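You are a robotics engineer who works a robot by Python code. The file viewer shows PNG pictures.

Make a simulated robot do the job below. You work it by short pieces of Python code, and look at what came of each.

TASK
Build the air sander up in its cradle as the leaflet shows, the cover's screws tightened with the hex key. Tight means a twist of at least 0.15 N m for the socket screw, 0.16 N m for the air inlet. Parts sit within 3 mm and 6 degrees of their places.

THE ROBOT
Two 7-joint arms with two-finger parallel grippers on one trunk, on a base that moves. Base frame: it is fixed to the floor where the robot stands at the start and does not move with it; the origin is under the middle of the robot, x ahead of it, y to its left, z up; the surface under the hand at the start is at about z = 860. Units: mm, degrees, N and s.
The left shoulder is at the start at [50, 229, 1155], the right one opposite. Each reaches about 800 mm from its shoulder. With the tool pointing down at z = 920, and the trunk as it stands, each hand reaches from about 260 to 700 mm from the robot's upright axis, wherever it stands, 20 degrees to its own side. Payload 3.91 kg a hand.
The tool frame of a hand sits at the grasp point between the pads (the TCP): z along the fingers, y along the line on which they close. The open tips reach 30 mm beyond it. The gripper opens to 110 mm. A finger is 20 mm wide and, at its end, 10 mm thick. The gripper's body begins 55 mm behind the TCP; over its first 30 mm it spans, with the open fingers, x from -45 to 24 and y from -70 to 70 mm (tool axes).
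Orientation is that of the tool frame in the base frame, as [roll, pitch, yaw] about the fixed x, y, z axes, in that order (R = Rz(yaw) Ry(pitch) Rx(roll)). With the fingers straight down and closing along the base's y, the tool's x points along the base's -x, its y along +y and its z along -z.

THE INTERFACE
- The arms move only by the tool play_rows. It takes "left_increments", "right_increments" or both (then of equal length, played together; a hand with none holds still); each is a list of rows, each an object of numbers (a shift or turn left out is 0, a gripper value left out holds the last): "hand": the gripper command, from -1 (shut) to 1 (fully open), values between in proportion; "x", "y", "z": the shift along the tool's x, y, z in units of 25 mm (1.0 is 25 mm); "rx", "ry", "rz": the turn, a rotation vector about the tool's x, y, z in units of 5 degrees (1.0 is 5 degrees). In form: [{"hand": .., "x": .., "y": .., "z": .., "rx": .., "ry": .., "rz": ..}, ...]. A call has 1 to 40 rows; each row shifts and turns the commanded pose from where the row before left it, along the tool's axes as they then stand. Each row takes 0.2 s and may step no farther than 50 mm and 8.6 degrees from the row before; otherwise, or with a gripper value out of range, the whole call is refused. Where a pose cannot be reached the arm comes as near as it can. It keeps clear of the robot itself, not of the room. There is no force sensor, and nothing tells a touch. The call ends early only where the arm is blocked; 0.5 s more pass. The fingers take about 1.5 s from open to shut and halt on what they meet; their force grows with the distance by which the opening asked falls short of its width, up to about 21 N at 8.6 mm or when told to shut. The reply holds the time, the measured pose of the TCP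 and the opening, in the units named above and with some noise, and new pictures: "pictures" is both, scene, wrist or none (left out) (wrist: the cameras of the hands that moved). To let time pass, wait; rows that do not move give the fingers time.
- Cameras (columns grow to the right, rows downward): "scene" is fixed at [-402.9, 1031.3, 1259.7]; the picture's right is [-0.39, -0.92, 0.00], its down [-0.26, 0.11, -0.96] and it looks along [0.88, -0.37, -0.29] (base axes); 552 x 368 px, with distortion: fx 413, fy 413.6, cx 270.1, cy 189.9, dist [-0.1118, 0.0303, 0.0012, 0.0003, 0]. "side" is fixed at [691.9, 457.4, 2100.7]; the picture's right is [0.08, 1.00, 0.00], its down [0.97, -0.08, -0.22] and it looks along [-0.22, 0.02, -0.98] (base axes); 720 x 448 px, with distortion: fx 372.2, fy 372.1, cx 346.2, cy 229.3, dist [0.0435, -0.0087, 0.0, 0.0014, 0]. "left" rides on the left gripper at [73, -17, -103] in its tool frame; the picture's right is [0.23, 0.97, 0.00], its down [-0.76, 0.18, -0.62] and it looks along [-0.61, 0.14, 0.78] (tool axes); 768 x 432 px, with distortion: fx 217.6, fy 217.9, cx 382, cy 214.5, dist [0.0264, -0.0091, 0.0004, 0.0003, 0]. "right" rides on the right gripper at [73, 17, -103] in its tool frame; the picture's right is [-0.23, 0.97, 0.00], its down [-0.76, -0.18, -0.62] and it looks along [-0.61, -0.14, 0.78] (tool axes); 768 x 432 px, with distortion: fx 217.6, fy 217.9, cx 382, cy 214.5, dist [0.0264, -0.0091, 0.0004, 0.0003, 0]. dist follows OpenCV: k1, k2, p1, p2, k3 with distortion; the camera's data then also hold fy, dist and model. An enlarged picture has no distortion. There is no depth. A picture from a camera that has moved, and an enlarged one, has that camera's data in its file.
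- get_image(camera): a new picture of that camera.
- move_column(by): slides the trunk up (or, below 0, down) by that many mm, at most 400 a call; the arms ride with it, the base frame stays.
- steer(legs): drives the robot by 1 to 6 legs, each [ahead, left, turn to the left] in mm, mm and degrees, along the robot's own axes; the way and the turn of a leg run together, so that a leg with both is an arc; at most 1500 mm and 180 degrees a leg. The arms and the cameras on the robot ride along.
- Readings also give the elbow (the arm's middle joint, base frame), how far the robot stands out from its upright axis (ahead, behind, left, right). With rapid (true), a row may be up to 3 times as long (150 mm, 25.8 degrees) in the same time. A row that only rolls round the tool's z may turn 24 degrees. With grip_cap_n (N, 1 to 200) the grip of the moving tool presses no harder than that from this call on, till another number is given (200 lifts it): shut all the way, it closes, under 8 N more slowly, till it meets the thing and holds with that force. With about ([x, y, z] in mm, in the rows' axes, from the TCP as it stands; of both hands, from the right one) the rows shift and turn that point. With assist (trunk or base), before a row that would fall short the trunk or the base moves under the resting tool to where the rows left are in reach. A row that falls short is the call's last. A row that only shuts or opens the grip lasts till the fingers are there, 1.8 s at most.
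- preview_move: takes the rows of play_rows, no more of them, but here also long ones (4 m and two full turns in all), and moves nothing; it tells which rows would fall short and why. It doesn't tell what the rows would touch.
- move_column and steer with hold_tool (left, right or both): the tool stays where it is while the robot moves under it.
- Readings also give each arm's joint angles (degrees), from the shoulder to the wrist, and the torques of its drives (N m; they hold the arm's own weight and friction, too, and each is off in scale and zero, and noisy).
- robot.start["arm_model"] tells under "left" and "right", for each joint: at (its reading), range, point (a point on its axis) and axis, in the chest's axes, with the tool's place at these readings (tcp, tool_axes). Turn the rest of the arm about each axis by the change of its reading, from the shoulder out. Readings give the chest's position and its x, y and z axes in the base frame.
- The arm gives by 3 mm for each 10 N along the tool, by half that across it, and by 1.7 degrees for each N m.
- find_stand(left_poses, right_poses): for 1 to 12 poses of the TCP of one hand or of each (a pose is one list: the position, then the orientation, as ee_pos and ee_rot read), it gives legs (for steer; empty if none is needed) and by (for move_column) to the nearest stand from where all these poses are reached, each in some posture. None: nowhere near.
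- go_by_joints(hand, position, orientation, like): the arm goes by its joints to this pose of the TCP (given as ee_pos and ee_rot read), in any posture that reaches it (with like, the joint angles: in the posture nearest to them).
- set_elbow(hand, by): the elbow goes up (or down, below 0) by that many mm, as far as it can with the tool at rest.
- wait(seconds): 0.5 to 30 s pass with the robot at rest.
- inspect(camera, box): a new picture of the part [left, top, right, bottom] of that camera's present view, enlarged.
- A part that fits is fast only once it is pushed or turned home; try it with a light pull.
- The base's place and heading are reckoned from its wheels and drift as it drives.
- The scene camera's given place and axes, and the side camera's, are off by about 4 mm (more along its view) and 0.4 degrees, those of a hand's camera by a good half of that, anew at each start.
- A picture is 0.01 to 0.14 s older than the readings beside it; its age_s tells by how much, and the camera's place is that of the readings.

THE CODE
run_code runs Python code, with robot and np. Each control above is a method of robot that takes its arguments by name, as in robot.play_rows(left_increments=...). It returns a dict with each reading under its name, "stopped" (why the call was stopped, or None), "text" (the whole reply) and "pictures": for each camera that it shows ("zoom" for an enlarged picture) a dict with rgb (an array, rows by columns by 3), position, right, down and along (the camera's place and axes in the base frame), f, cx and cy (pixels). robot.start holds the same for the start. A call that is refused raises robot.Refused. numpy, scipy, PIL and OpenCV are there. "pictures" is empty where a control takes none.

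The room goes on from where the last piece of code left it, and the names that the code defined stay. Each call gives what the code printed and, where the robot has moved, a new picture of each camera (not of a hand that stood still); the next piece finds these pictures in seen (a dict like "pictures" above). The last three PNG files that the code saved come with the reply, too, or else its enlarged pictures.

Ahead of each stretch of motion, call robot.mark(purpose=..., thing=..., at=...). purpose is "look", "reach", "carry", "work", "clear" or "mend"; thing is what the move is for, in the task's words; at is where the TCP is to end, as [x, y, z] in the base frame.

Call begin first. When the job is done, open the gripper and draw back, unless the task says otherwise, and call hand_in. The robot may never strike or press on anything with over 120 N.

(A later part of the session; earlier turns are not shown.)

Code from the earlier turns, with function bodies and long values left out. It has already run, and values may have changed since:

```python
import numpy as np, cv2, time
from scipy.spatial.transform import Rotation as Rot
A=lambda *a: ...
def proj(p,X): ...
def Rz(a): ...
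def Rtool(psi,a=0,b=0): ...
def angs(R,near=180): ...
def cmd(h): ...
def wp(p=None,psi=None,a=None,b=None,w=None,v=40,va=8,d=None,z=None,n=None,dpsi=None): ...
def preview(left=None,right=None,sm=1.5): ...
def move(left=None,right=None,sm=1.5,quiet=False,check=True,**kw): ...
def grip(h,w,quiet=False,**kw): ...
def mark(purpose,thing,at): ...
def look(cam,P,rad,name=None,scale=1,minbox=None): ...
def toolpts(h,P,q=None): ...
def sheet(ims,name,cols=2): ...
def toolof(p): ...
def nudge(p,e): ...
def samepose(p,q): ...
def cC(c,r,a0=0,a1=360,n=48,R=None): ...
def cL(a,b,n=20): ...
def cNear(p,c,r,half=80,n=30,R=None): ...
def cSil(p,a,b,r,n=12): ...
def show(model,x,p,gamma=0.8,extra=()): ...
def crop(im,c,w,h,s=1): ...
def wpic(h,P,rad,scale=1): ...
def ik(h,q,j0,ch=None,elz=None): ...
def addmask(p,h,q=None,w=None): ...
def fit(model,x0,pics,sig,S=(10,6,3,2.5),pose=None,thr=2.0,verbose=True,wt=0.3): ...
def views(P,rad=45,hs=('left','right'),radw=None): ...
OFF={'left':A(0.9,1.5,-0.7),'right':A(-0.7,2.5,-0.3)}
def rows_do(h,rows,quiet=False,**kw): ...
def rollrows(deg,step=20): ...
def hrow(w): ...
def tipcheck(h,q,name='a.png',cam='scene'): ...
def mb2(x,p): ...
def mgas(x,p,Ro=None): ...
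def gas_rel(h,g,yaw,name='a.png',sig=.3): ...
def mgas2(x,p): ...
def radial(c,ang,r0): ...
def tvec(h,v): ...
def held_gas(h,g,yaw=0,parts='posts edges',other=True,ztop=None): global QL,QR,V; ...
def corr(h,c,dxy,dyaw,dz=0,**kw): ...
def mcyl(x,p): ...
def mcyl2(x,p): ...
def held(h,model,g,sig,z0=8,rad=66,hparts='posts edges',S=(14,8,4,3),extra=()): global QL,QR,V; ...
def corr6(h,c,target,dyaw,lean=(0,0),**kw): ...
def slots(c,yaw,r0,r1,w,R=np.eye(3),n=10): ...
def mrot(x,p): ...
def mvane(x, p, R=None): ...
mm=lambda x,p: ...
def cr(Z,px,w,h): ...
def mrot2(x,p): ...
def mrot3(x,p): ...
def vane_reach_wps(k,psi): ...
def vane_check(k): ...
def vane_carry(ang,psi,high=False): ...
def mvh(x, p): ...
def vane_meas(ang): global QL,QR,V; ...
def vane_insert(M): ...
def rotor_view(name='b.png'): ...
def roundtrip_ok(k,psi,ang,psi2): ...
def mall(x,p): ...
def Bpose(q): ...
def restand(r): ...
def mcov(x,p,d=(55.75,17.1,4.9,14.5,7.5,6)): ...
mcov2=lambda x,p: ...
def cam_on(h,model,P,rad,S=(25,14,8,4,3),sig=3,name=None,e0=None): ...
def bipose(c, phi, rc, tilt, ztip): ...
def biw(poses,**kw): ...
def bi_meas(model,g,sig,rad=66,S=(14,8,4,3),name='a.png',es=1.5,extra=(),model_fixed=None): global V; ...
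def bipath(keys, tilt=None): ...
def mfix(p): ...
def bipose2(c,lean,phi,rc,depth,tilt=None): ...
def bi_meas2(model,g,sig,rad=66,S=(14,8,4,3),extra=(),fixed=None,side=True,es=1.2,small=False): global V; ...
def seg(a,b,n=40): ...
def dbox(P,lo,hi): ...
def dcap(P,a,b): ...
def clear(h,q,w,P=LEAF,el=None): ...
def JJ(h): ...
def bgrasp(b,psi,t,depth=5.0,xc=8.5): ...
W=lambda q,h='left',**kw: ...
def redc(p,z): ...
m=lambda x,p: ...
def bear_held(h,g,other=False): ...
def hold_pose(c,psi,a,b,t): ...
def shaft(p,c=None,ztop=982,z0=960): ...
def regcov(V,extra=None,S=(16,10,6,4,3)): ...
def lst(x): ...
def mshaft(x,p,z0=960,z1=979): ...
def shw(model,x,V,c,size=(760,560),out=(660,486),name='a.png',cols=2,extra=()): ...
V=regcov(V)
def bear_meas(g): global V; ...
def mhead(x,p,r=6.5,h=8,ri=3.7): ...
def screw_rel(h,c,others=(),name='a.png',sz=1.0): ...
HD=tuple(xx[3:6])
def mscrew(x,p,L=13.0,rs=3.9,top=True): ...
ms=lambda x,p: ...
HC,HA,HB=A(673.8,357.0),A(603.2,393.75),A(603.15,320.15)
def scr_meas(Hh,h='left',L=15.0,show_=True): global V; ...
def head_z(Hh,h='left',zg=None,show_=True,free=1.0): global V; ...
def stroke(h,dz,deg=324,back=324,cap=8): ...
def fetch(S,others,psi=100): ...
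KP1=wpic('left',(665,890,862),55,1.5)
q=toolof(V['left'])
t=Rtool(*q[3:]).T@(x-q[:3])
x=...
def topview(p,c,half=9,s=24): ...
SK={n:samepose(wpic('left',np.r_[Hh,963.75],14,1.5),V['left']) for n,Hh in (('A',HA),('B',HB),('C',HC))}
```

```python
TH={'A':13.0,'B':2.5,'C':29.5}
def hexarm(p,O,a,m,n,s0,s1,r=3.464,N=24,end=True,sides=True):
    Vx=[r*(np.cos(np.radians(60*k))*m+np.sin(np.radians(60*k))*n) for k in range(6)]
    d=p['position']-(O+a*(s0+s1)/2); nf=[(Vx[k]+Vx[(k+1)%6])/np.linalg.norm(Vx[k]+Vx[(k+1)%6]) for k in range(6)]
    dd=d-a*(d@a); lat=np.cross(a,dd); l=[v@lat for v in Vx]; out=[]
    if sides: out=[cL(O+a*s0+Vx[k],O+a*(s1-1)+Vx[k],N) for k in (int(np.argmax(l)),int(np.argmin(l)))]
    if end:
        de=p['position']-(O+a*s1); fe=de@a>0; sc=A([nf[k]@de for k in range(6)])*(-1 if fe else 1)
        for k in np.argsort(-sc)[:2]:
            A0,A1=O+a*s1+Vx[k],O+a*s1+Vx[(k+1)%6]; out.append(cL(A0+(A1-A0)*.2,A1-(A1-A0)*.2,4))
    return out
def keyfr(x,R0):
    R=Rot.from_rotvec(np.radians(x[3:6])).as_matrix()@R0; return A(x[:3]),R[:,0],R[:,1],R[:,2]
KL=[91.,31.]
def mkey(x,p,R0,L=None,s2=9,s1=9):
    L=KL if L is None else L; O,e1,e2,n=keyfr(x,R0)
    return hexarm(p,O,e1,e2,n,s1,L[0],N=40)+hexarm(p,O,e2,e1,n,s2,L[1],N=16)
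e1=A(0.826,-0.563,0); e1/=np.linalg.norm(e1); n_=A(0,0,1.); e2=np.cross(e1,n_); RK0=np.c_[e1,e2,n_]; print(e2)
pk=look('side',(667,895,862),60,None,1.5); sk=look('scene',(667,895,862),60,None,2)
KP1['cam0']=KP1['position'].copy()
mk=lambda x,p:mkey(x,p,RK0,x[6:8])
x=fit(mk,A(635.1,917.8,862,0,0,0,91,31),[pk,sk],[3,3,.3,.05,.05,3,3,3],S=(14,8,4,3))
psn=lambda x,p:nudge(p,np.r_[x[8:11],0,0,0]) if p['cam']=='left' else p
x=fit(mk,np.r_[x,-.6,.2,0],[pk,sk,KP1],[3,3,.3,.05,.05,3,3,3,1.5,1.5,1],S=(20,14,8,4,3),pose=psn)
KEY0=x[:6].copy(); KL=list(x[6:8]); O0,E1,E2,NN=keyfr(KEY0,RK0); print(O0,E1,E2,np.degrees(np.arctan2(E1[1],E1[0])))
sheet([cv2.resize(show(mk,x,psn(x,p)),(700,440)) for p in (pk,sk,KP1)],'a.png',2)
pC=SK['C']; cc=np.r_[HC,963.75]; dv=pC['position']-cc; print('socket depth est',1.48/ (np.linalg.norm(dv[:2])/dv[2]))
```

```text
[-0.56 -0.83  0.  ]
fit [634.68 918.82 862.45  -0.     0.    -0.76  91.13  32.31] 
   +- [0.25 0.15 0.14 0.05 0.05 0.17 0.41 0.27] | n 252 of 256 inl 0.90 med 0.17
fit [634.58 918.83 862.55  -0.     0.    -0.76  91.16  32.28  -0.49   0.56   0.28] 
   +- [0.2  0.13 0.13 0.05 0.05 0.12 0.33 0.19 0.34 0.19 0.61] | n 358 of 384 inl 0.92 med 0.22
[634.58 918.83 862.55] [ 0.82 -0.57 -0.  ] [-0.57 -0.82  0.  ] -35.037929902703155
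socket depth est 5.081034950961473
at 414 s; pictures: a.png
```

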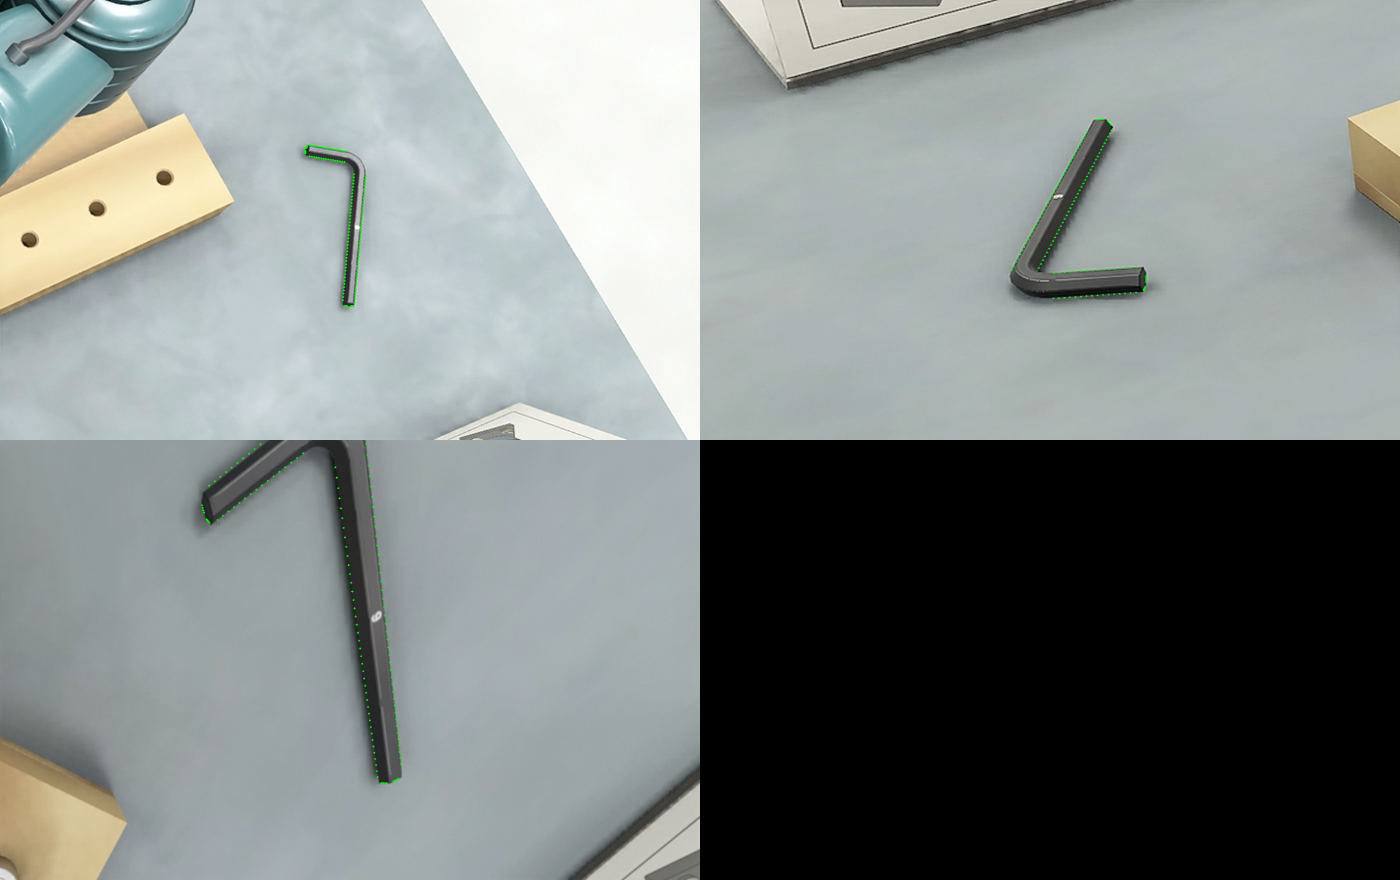

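```python
SG=62.0
def GRfr(e1,e2,n): return np.c_[-e1,-e2,-n], np.c_[e1,n,e2]
def q_of(R,p,near): return np.r_[p,angs(R,near)]
TG=A(SG,0,27.4)   # key origin in the left tool frame
TR=A(-4,0,11.0)   # key origin in the right tool frame
def hand_poses(O,tl=45,phi=0):
    s,c=np.sin(np.radians(tl)),np.cos(np.radians(tl)); Z=Rz(phi); e1,n,e2=Z@A(-1,0,0),Z@A(0,s,c),Z@A(0,c,-s)
    RG,RR=GRfr(e1,e2,n); return q_of(RG,A(O)-RG@TG,phi),q_of(RR,A(O)-RR@TR,180+phi),(e1,e2,n)
RG,_=GRfr(E1,E2,NN); qk=q_of(RG,O0-RG@TG,145); print(qk,np.linalg.det(RG))
qG,qR,F=hand_poses((640,480,1015)); print(qG,qR)
qkh=qk+A(0,0,16,0,0,0)
Lp=[wp(d=(0,0,28),w=24),W(A(600,470,1016,-30,0,0)),W(A(675,840,950,125,0,0)),W(qkh),W(qk),W(qkh+A(0,0,30,0,0,0)),W(A(640,700,1010,70,0,qG[5]/2)),W(qG)]
print(preview(left=Lp))
print('L',ik('left',qk,A(70,102,-83,85,92,-77,-50))); print('L',ik('left',qG,A(80,70,-72,135,50,-70,-100))); print('R',ik('right',qR,A(85,0,-80,100,100,-60,0)))
for Hh in (HA,HB,HC): print(ik('right',np.r_[Hh,1005,180,0,0],A(83,5,-82,102,85,-97,100)))
```

```text
[685.35 883.24 889.95 144.96   0.     0.01] 1.0000000000000002
[ 578.    499.37 1034.37    0.     -0.    -45.  ] [ 636.    472.22 1022.78  180.     -0.    -45.  ]
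N 51 (first 40 previewed)
51 rows: every row is in reach
{'stopped': None, 'text': 'every row is in reach', 'every row is in reach': '', 'pictures': {}}
L (array([ 71.44,  79.85, -82.28,  56.31,  93.2 , -79.44, -59.23]), np.float64(0.0001247558178755989), array([ 424.31,  744.05, 1133.91]))
L (array([  89.95,  103.5 ,  -86.96,  129.81,  133.35,  -73.51, -159.21]), np.float64(0.00022280915097761743), array([ 300.21,  748.23, 1156.09]))
R (array([ 74.74,  -8.08, -76.23,  92.22,  69.71, -61.27,  97.09]), np.float64(0.0002678832250859844), array([ 649.46,   47.72, 1079.49]))
(array([ 87.75, -18.04, -80.94,  83.87,  86.79, -99.46, 101.6 ]), np.float64(5.7481914865053425e-05), array([ 643.18,   99.68, 1146.79]))
(array([  86.68,   -4.76,  -80.16,  100.83,   88.61, -100.55,  105.31]), np.float64(1.868225025794609e-05), array([ 661.76,   30.32, 1140.56]))
(array([ 88.08, -10.45, -80.65,  80.27,  86.45, -99.23,  90.41]), np.float64(6.75943992576498e-05), array([ 655.94,   60.55, 1148.1 ]))
at 414 s; pictures: scene, side
```

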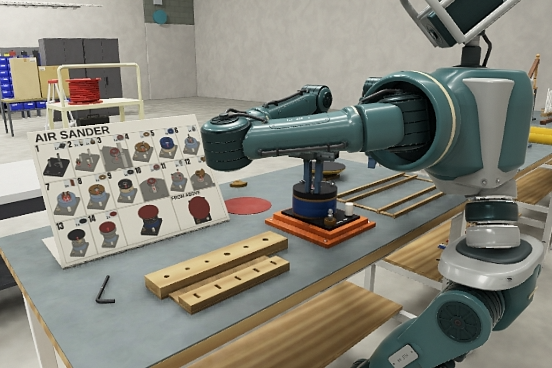

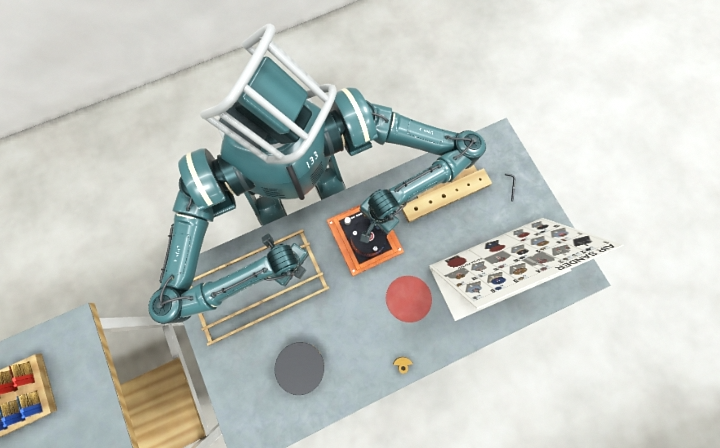

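```python
q0=cmd('left')
mark('clear','socket screw',q0[:3]+A(0,0,28))
move(left=[wp(w=22,n=2),wp(d=(0,0,12),w=22,n=1),wp(d=(-2,6,12),dpsi=16,w=22,n=2)],sm=0.8,quiet=True,grip_cap_n=200)
mark('reach','hex key',qkh[:3])
move(left=[W(A(612,480,1012,-15,0,0),w=22,va=8.4),W(A(680,855,940,128,0,0),w=22,va=8.4),W(qkh,w=22,va=8.4)])
def key_cam(h,xk,R0,rad=60,sig=(2,2,1,.1,.1,.4),name='a.png'):
    O,e1,e2,n=keyfr(xk,R0); P=wpic(h,O+e1*35+e2*8,rad,1.5); P['cam0']=P['position'].copy()
    e=fit(lambda x,p:mkey(xk,p,R0),np.zeros(6),[P],sig,S=(24,14,8,4,3),pose=lambda x,p:nudge(p,x)); Q=nudge(P,e); q=toolof(Q); R=Rtool(*q[3:])
    print('tool-cmd',q-cmd(h),'O in tool',R.T@(O-q[:3]),'e1',R.T@e1)
    sheet([cv2.resize(show(lambda x,p:mkey(xk,p,R0),0,Q),(900,510))],name,1); return q
q=key_cam('left',KEY0,RK0); dz=tipcheck('left',q,'b.png')
```

```text
t=422.1 left cmd [684.55 879.44 906.65 144.96   0.     0.01] err [ 1.24  1.7  -0.25 -0.12 -0.1  -0.11] w 21.2 
    j [ 64.5  80.2 -69.8  57.5  89.2 -83.4 -58.6] tq [ 6.26  7.34  5.56  1.   -0.14  0.02  0.03]
fit [-1.4   0.79  0.11  0.01  0.01  0.01] 
   +- [0.29 0.3  0.58 0.1  0.1  0.18] | n 128 of 128 inl 0.53 med 0.77
tool-cmd [ 1.8   2.62 -0.68 -0.19 -0.12 -0.06] O in tool [63.58  0.14 43.29] e1 [-1.  0.  0.]
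fit [-0.04 -0.1  -0.17] 
   +- [0.29 0.14 0.32] | n 60 of 60 inl 0.72 med 0.43
at 422 s; pictures: scene, left, side, a.png, b.png
```

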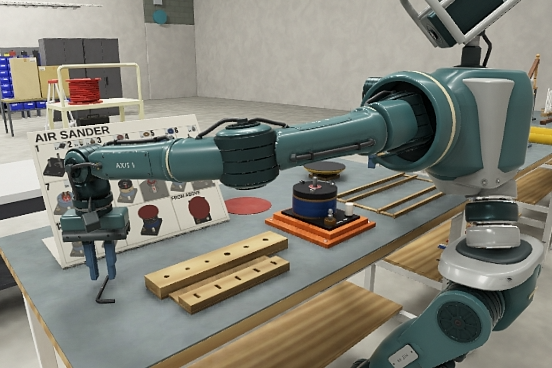

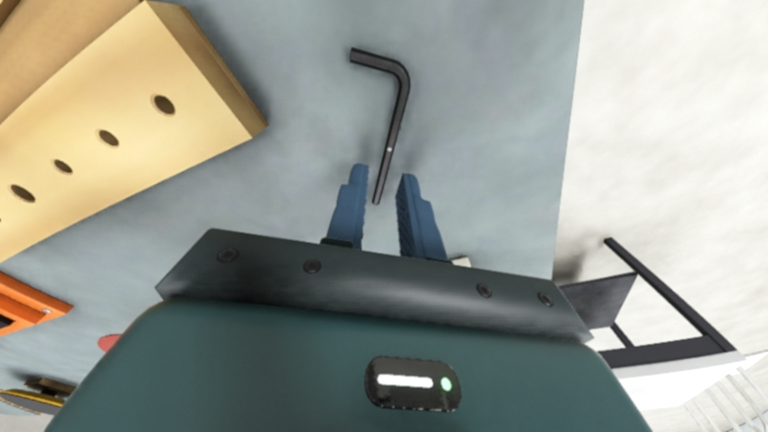

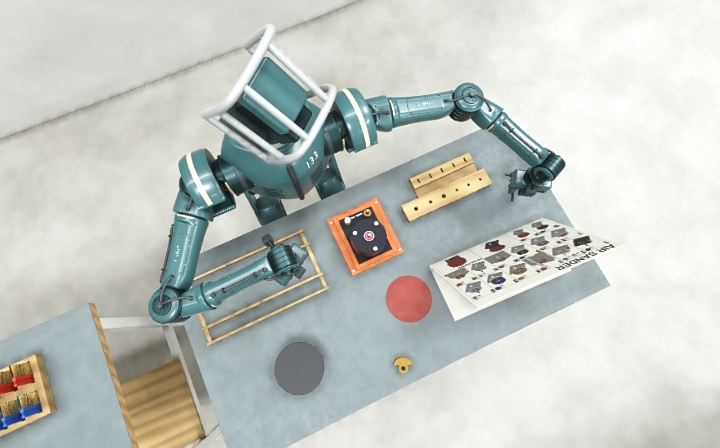

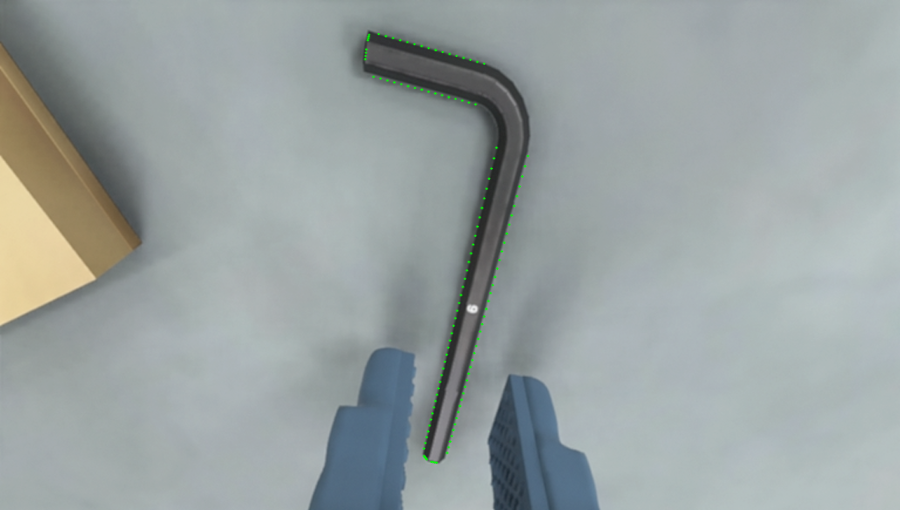

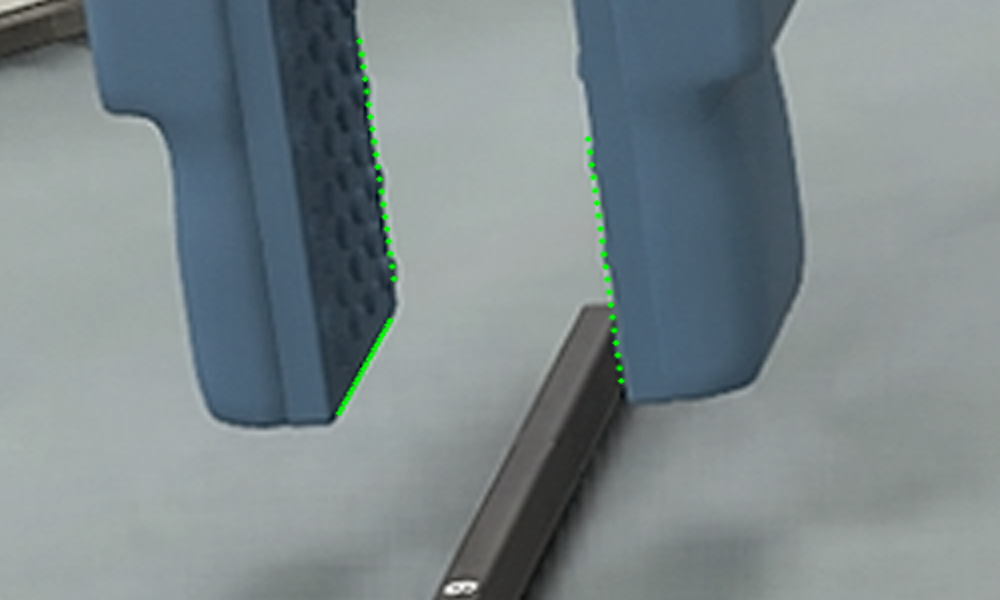

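```python
d=Rtool(*q[3:])@(A(63.58,0.14,43.1)-A(62,0,26.7))
mark('reach','hex key',cmd('left')[:3]+d)
move(left=[wp(d=d,w=15,n=3)],sm=1.0,quiet=True); grip('left',0)
QKEY=cmd('left').copy()
mark('carry','hex key',qG[:3])
move(left=[wp(d=(0,0,22),n=3)],sm=1.0)
def key_in(h,T0,Rk,other=(),scene=True,sig=(2,2,2,6,6,6),rad=60,name='a.png',S=(24,14,8,4,3),s2=9,s1=9):
    # T0: key origin in tool, Rk: columns e1,e2,n in tool
    q0=cmd(h)+np.r_[OFF[h],0,0,0]; c=toolpts(h,T0+Rk[:,0]*30+Rk[:,1]*8,q0)
    pics=[wpic(h,c,rad,1.5)]+[wpic(o,c,rad,1.5) for o in other]+([look('scene',c,rad,None,2)] if scene else [])
    for p in pics:
        for hh in ('left','right'):
            if p['cam']!=hh: addmask(p,hh,q=cmd(hh)+np.r_[OFF[hh],0,0,0])
        p['cam0']=p['position'].copy()
    q=toolof(pics[0]); R=Rtool(*q[3:]); R0=R@Rk
    ps=lambda x,p:p if p['cam']==h else nudge(p,np.r_[x[6:9],0,0,0]) if p['cam']=='scene' else nudge(p,np.r_[x[9:12],0,0,0])
    m=lambda x,p:mkey(x,p,R0,s2=s2,s1=s1)
    x=fit(m,np.r_[q[:3]+R@T0,0,0,0,np.zeros(6)],pics,np.r_[sig,[1.2]*6],S=S,pose=ps)
    O,e1,e2,n=keyfr(x,R0); T=R.T@(O-q[:3]); Rn=R.T@np.c_[e1,e2,n]
    print('O in tool',T,'rot(deg, tool)',Rot.from_matrix(Rn@Rk.T).as_rotvec(degrees=True))
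    sheet([cv2.resize(show(m,x,ps(x,p)),(700,420),interpolation=cv2.INTER_AREA) for p in pics],name,2); return T,Rn
RKG=np.c_[A(-1,0,0),A(0,-1,0),A(0,0,-1)]*1.0
TGm,RGm=key_in('left',A(62,0,27),RKG)
```

```text
t=424.1 left cmd [683.38 880.46 890.25 144.96   0.     0.01] err [ 1.25  2.47 -0.75 -0.12 -0.   -0.21] w 6.0 
    j [ 62.6  79.4 -70.3  56.   90.  -81.2 -59.6] tq [ 6.68  7.47  5.56  0.82 -0.05 -0.06  0.05]
t=425.3 left cmd [683.38 880.46 912.25 144.96   0.     0.01] err [ 1.87  3.63 -0.45 -0.12 -0.   -0.21] w 6.0 
    j [ 64.7  80.3 -68.8  57.4  88.6 -84.5 -59. ] tq [ 7.1   6.6   5.9   0.63 -0.03 -0.11  0.03]
fit [636.41 919.38 884.74   1.29   1.37   0.59   0.09  -0.17   0.48   0.     0.     0.  ] 
   +- [0.22 0.13 0.81 1.41 0.86 0.49 1.06 0.4  0.84 1.2  1.2  1.2 ] | n 156 of 256 inl 0.74 med 0.57
O in tool [61.41 -0.04 28.6 ] rot(deg, tool) [-0.26  1.86 -0.58]
at 425 s; pictures: scene, left, side, a.png
```

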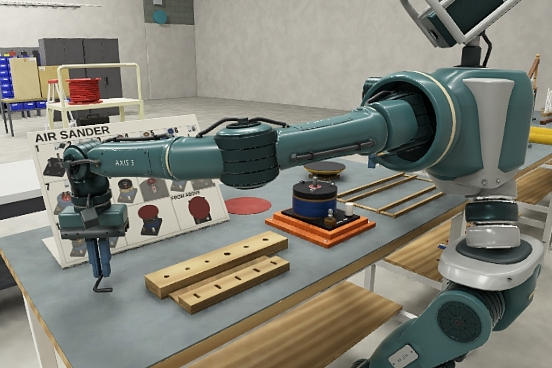

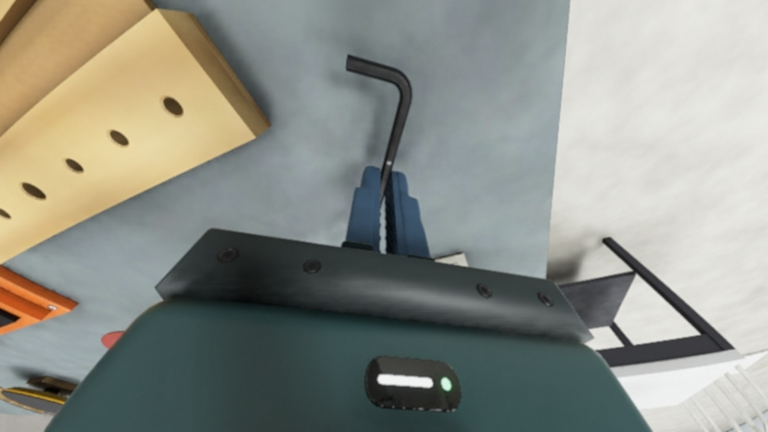

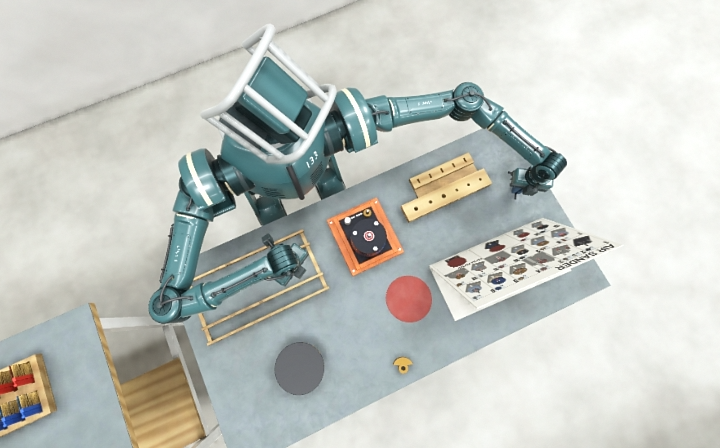

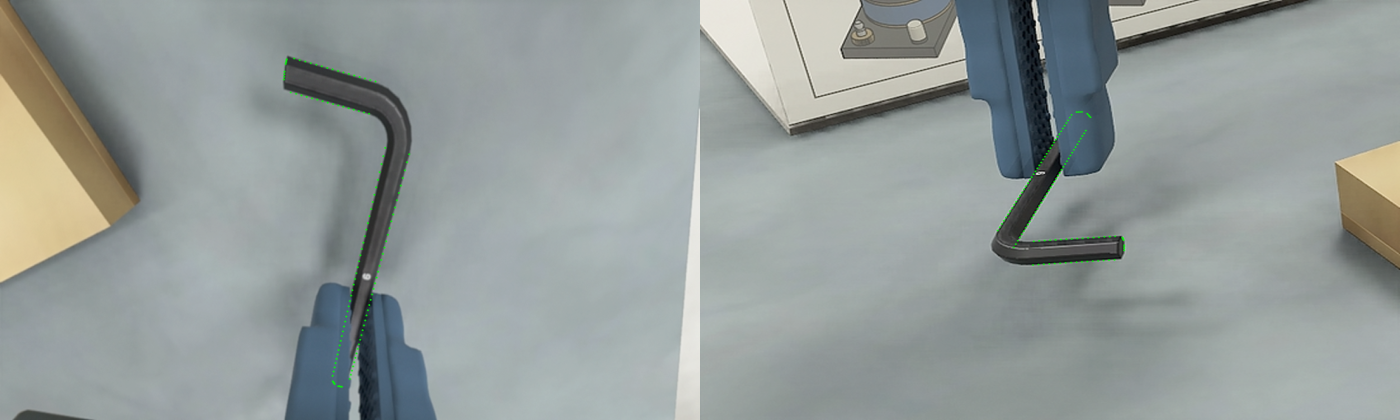

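```python
OH=A(640,475,1018)
qG,qR,F=hand_poses(OH,45,20); print(qG,qR)
qRp=qR.copy(); qRp[:3]-=F[1]*38
Lp=[W(A(660,800,975,110,0,-12),v=32,va=7),W(A(605,580,1030,48,0,-38),v=32,va=7),W(qG,v=24,va=6)]
Rp=[W(A(632,200,1025,208,0,-8),'right',w=24,v=20,va=4),W(A(640,360,1055,202,0,-36),'right',w=24,v=20,va=4),W(qRp,'right',w=24,v=16,va=4)]
mark('carry','hex key',qG[:3])
move(left=Lp,right=Rp)
TGm,RGm=key_in('left',A(61.7,0,27.5),RKG,other=('right',),scene=False)
```

```text
[ 575.11  472.   1037.37   20.     -0.    -45.  ] [ 638.9   466.32 1025.78  200.     -0.    -45.  ]
t=430.1 left cmd [ 574.31  468.2  1038.07   20.     -0.    -45.  ] err [ 1.45  1.91 -0.67 -0.16 -0.1  -0.3 ] w 6.0 
    j [  83.6  110.6  -80.3  142.2  126.3  -56.7 -138.1] tq [1.14 1.43 5.34 0.65 0.29 0.4  0.09]
t=430.1 right cmd [ 649.59  438.97 1053.05  200.      0.    -45.  ] err [ 0.06  0.14 -0.15  0.14  0.3  -0.1 ] w 23.3 
    j [ 77.   -5.1 -70.   85.3  93.2 -68.2  65.2] tq [17.67 -1.24  9.04  2.15  0.47  1.11  0.19]
fit [ 639.39  473.26 1018.63   -3.2    -1.36   -0.28    0.     -0.     -0.      0.45   -0.35   -0.25] 
   +- [0.25 0.59 0.64 0.67 0.49 0.37 1.2  1.2  1.2  0.71 1.02 1.03] | n 140 of 256 inl 0.84 med 0.30
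O in tool [61.31  0.31 26.8 ] rot(deg, tool) [-3.47 -0.06  0.34]
at 430 s; pictures: scene, right, left, side, a.png
```

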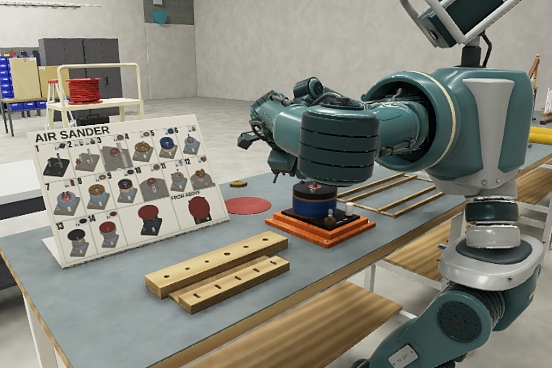

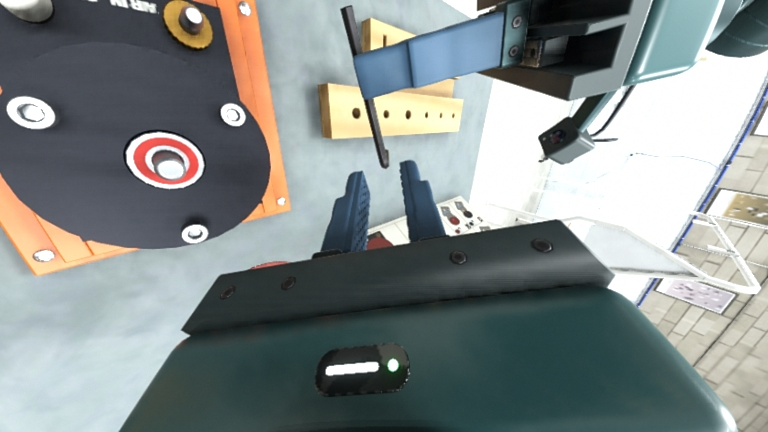

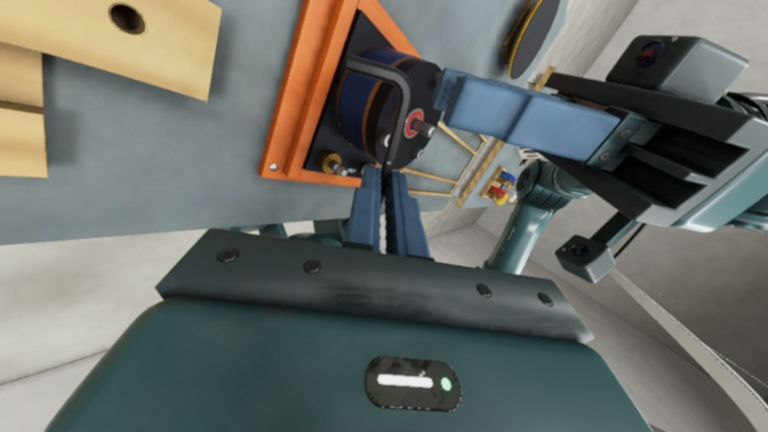

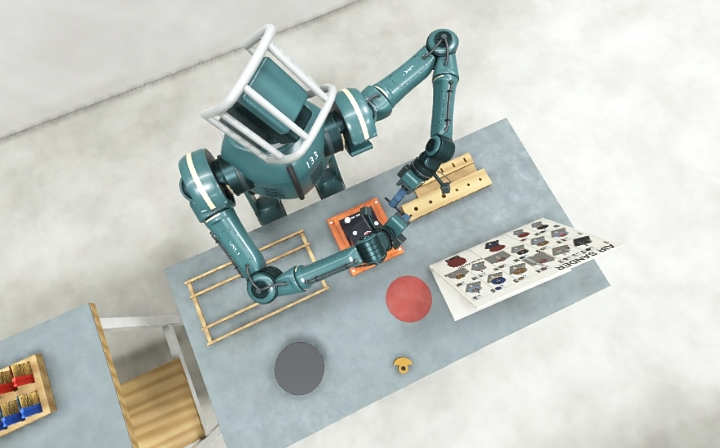

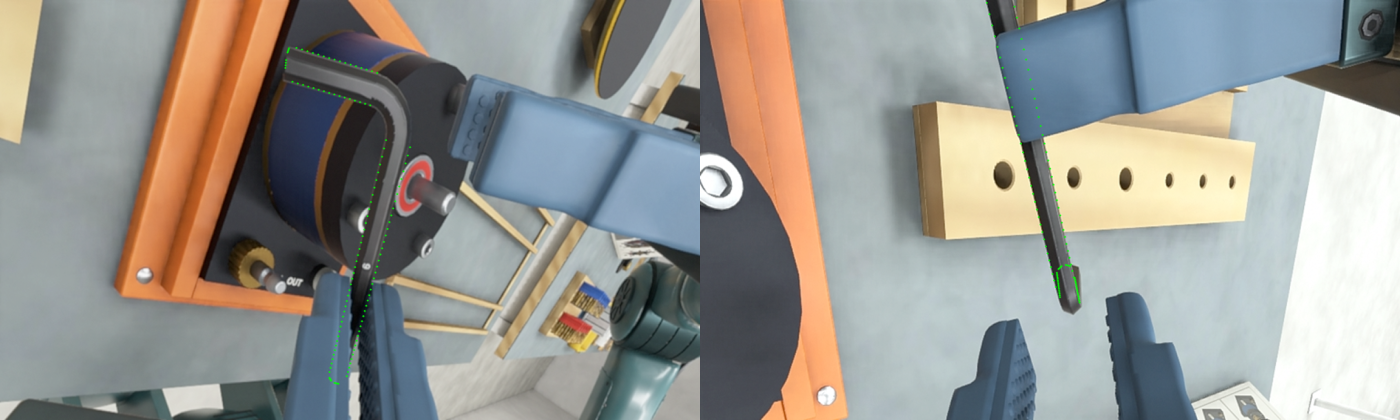

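```python
pR=look('right',OH,60); pR['cam0']=pR['position'].copy(); qr=toolof(nudge(pR,A(0.45,-0.35,-0.25,0,0,0)))
Ow=A(639.39,473.26,1018.63); Rr=Rtool(*qr[3:]); t=Rr.T@(Ow-qr[:3]); print('O in right',t)
d=Rr@(t-TR)
mark('reach','hex key',cmd('right')[:3]+d)
move(right=[wp(d=d,w=18,n=4)],sm=1.0)
pl_=wpic('left',OH,45,1.5); pr_=wpic('right',OH,45,1.5)
qr=toolof(pr_)
sheet([cv2.resize(p['rgb'],(768,435)) for p in (pl_,pr_)],'a.png')
```

```text
O in right [-1.6   0.66 48.99]
t=431.5 right cmd [ 637.79  463.8  1026.71  200.      0.    -45.  ] err [-0.48  1.31  0.09  0.14  0.3  -0.2 ] w 18.6 
    j [ 74.7  -8.9 -72.8  82.7  90.2 -65.3  65.3] tq [16.98 -0.99  7.98  3.12  0.33  1.    0.27]
at 432 s; pictures: scene, right, side, a.png
```

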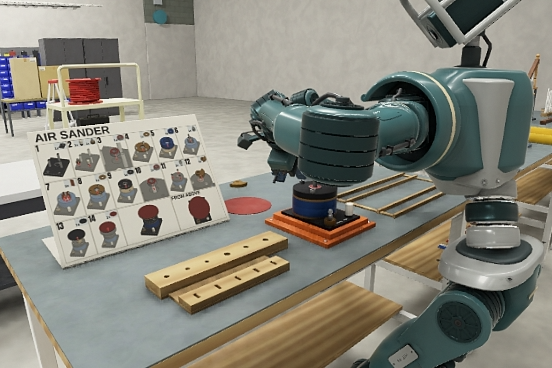

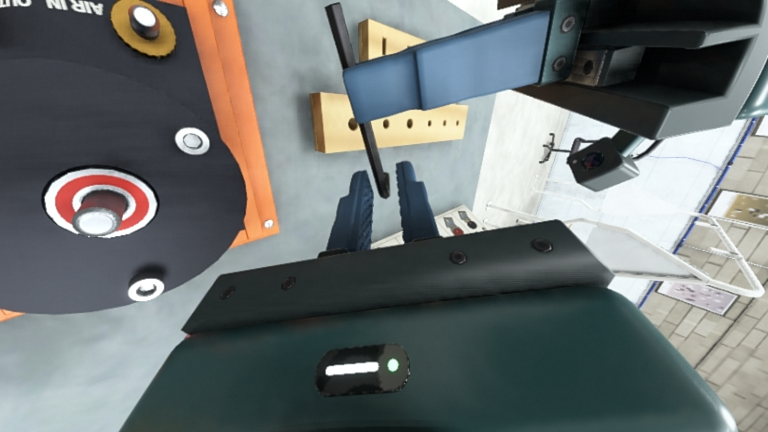

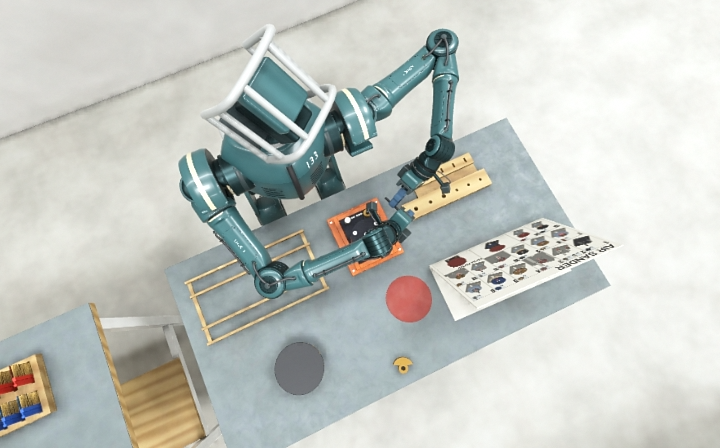

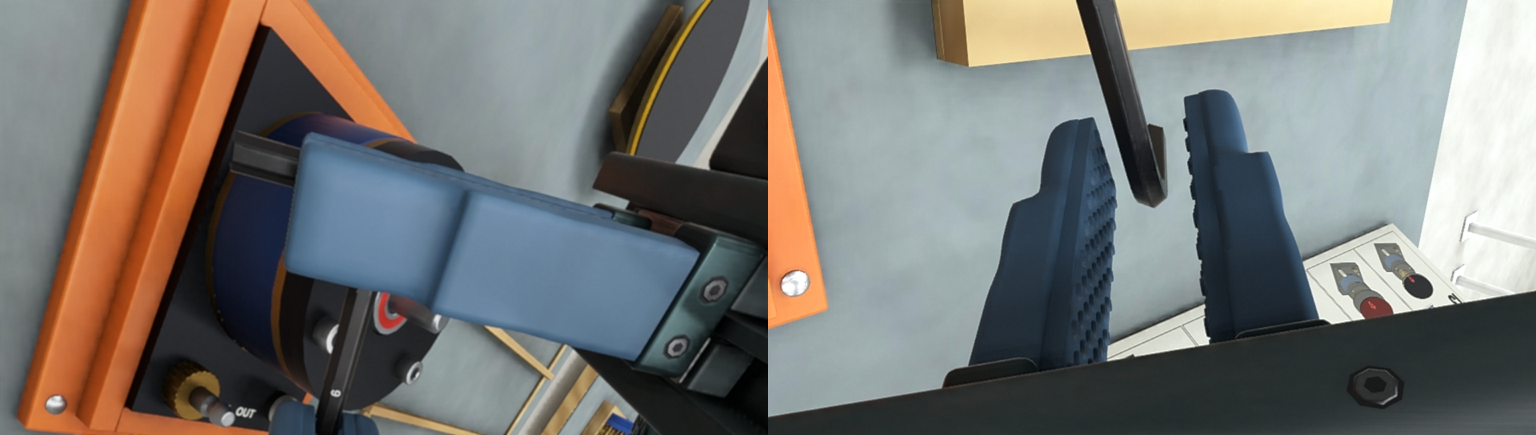

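```python
grip('right',0,grip_cap_n=200)
QHO={h:cmd(h).copy() for h in ('left','right')}
mark('clear','hex key',cmd('left')[:3])
grip('left',22)
RKR=np.c_[A(1,0,0),A(0,0,1),A(0,1,0)]*1.0
TRm,RRm=key_in('right',TR,RKR,other=('left',),scene=False,s2=20,s1=14,sig=(2,.3,2,1,4,1))
```

```text
t=432.3 right cmd [ 637.79  463.8  1026.71  200.      0.    -45.  ] err [-0.42  1.18 -0.01  0.14  0.3  -0.2 ] w 5.5 
    j [ 74.7  -8.9 -72.8  82.7  90.1 -65.3  65.3] tq [17.96 -1.85  8.22  2.47  0.42  0.91  0.22]
t=432.9 left cmd [ 574.31  468.2  1038.07   20.     -0.    -45.  ] err [ 1.42  2.13 -0.77 -0.06 -0.1  -0.1 ] w 22.2 
    j [  83.6  110.6  -80.2  142.3  126.1  -56.7 -137.9] tq [1.06 1.47 5.03 0.38 0.34 0.38 0.06]
fit [ 638.26  474.75 1018.43    0.01   -0.75   -0.32    0.      0.      0.      0.02    0.8    -0.03] 
   +- [0.63 0.28 0.56 0.96 0.49 0.31 1.2  1.2  1.2  0.66 0.71 0.79] | n 125 of 256 inl 0.70 med 0.48
O in tool [-4.33  0.09 10.68] rot(deg, tool) [ 0.25 -0.73 -0.28]
at 433 s; pictures: scene, right, left, side, a.png
```

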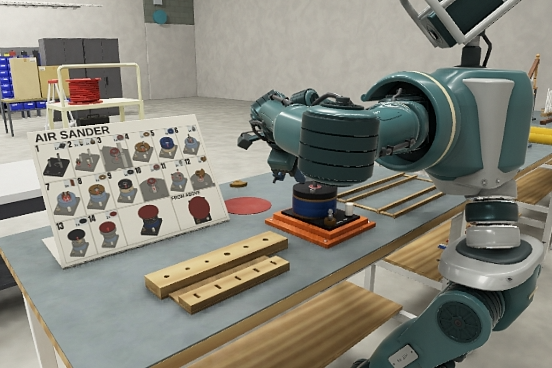

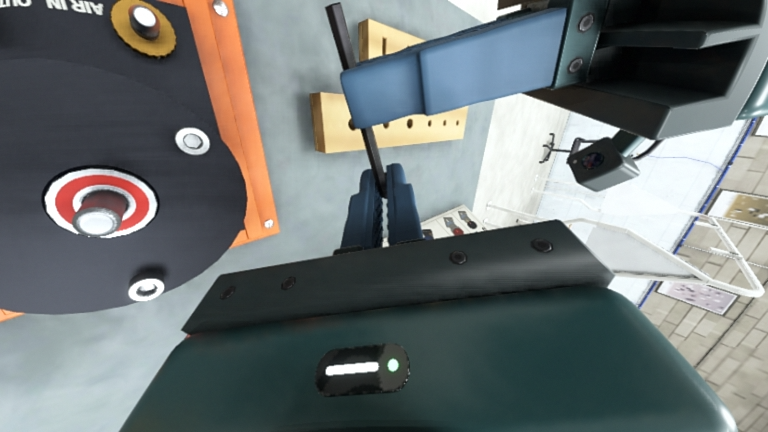

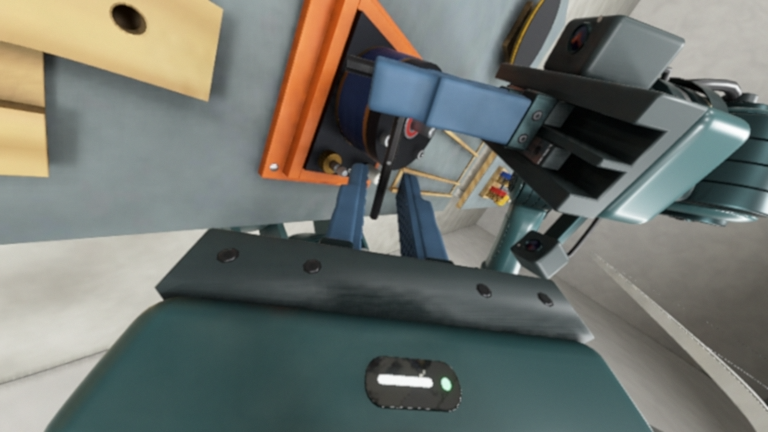

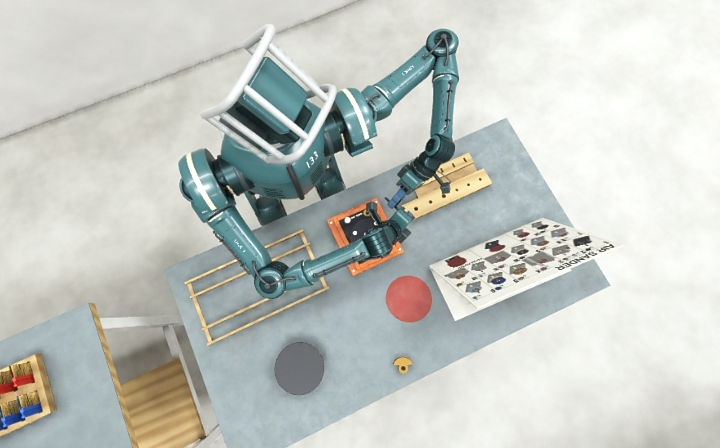

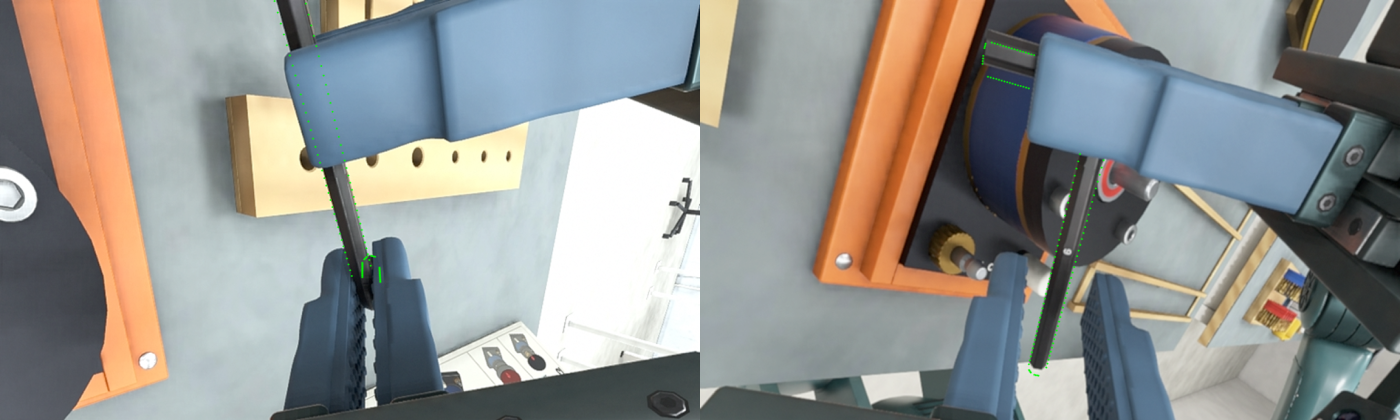

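```python
TIP=A(-4.3,0,43.0)
def key_pose(Hh,ztip,psi,a=0,b=0): return np.r_[np.r_[Hh[:2],ztip]-Rtool(psi,a,b)@TIP,psi,a,b]
qa=key_pose(HA,966.5,193)
QLW=A(572,585,1052,20,0,-45)
mark('carry','hex key',qa[:3])
Lp=[wp(d=F[2]*22,n=2),W(QLW,v=24)]
Rp=[wp(n=2),W(key_pose(HA+A(8,28),980,195,0,-12),'right',v=22,va=6),W(qa,'right',v=12,va=4)]
move(left=Lp,right=Rp)
def key_meas(Hh,R_=None,show_=True,other=True,s2=20,T0=None):
    global V,VK
    q0=cmd('right')+np.r_[OFF['right'],0,0,0]; c=toolpts('right',TIP,q0)
    V=views((629,357,962),66); regcov(V,extra=lambda p:sum([mhead(np.r_[o,963.75],p,*HD)[:1] for o in (HA,HB,HC)],[]))
    VK={k:(samepose(wpic(k,toolpts('right',(20,0,25),q0),45,1.5),V[k]) if k!='scene' else V[k]) for k in V}
    for k in VK:
        if k!='right': addmask(VK[k],'right',q=toolof(V['right']))
    q=toolof(V['right']); R=Rtool(*q[3:]); R0=R@RKR
    # parameters: tip position, rotation about the tip
    def xk(x):
        Rk=Rot.from_rotvec(np.radians(x[3:6])).as_matrix()@R0; return np.r_[x[:3]-Rk[:,1]*KL[1],x[3:6]]
    m=lambda x,p:mkey(xk(x),p,R0,s2=s2,s1=18)
    x=fit(m,np.r_[q[:3]+R@(TIP if T0 is None else T0),0,0,0],list(VK.values()),[1.5,1.5,1,1.5,1.5,3],S=(8,5,3),verbose=False)
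    O,e1,e2,n=keyfr(xk(x),R0); az=np.degrees(np.arctan2(e1[1],e1[0]))%360
    print('tip',x[:3],'off',x[:2]-Hh,'az',round(az,2),'vs hand',round((az-q[3]+180)%360-180,2),'axis',e2,'tip in tool',R.T@(x[:3]-q[:3]))
    if show_:
        ims=[cv2.resize(crop(show(lambda _,p:m(x,p)+[cC(np.r_[Hh,963.75],HD[0]),cC(np.r_[Hh,963.75],HD[2],n=24)],0,p),proj(p,np.r_[Hh,968]),*((520,520) if k=='right' else (260,260))),(520,520),interpolation=cv2.INTER_CUBIC) for k,p in VK.items()]
        sheet(ims,'a.png',3)
    return x,az
x,az=key_meas(HA)
```

```text
t=435.9 left cmd [ 571.2  581.2 1052.7   20.    -0.   -45. ] err [ 0.4   2.91  0.9  -0.06 -0.1  -0.2 ] w 22.2 
    j [  86.4  117.8  -80.7  124.1  136.1  -74.8 -157.9] tq [0.19 1.3  6.24 0.45 0.45 0.23 0.11]
t=435.9 right cmd [ 600.51  390.68 1009.9   193.     -0.      0.  ] err [ 0.71  0.22 -0.1   0.14  0.2  -0.1 ] w 5.5 
    j [ 93.6 -17.1 -84.2  84.7  93.1 -94.8  89.1] tq [16.24  1.38  8.04  0.34  0.11  0.07  0.2 ]
left tool-cmd [ 0.34  4.59 -0.06 -0.18  0.02 -0.18]
right tool-cmd [-0.84  2.   -0.5   0.19  0.09 -0.23]
tip [604.3  394.17 965.94] off [1.1  0.42] az 193.07 vs hand -0.12 axis [-0.    0.01 -1.  ] tip in tool [-4.93  0.22 43.45]
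at 436 s; pictures: scene, right, left, side, a.png
```

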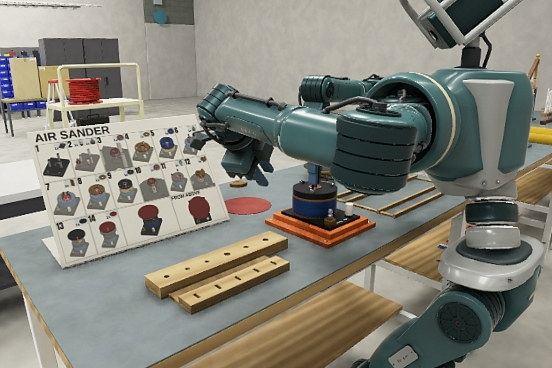

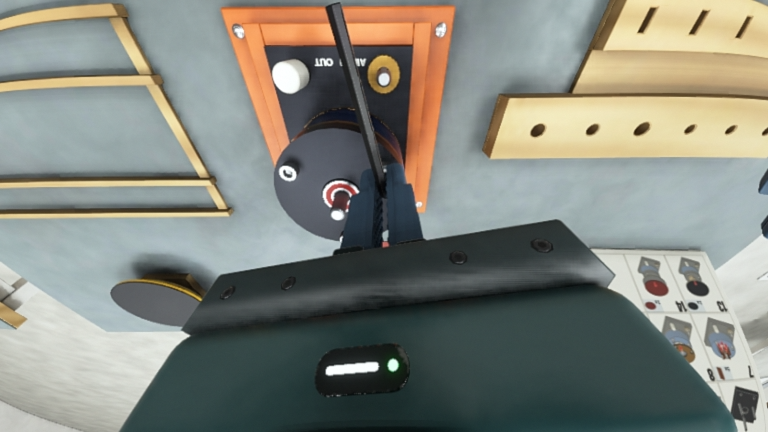

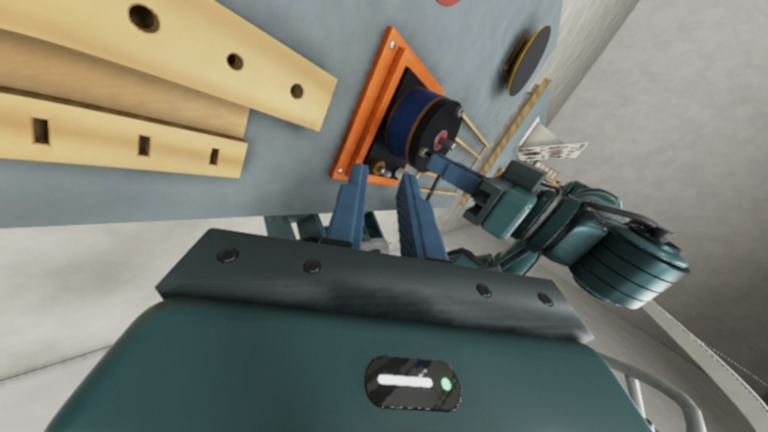

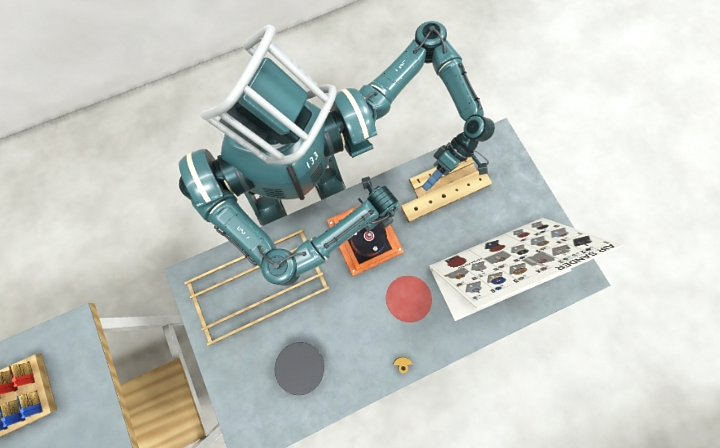

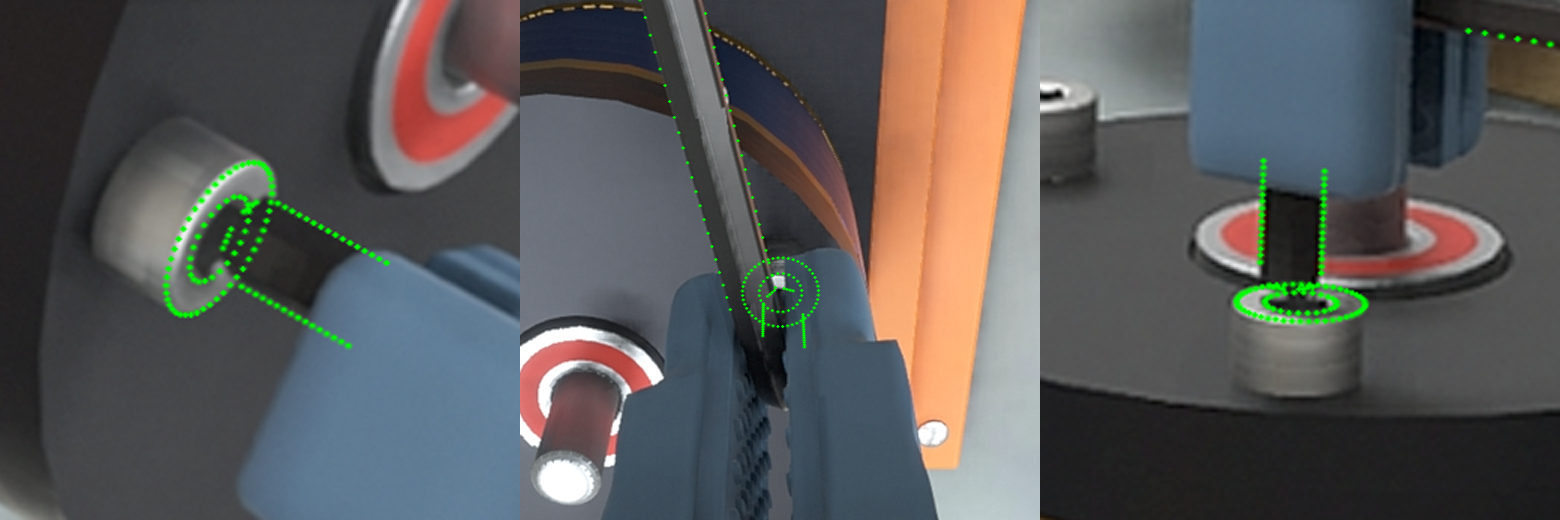

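```python
def mhead2(c,p):
    c=A(c); return [cC(c,HD[0]),cNear(p,c-[0,0,7.8],HD[0],70)]+lst(cSil(p,c-[0,0,7],c-[0,0,1],HD[0],8))
V['side']=look('side',(629,357,962),66,None,1.5); addmask(V['side'],'right')
for k in ('left','scene','side','right'):
    print(k)
    for nm,Hh in (('A',HA),('B',HB),('C',HC)):
        p=V[k] if k!='left' else samepose(wpic('left',(629,357,962),50,1.5),V['left'])
        try:
            xx=fit(lambda x,p:mhead2(x,p),np.r_[Hh,963.75],[p],[.7,.7,.15],S=(6,4,3),verbose=False); print('  ',nm,xx-np.r_[Hh,963.75])
        except Exception as e: print('  ',nm,'fail')
```

```text
left
   A [ 0.28 -0.15  0.02]
   B [ 0.13 -0.01  0.  ]
   C [ 0.31 -0.58  0.07]
scene
   A [ 0.14  0.17 -0.01]
   B [-0.22  0.4  -0.07]
   C [-0.01 -0.06  0.  ]
side
   A [0. 0. 0.]
   B [-0.26  0.36  0.  ]
   C [ 0.28  0.05 -0.  ]
right
   A [ 0.11 -0.03  0.  ]
   B [ 0.09 -0.01 -0.  ]
   C [0. 0. 0.]
at 436 s; pictures: 1202_zoom.png, 1204_zoom.png, 1206_zoom.png
```

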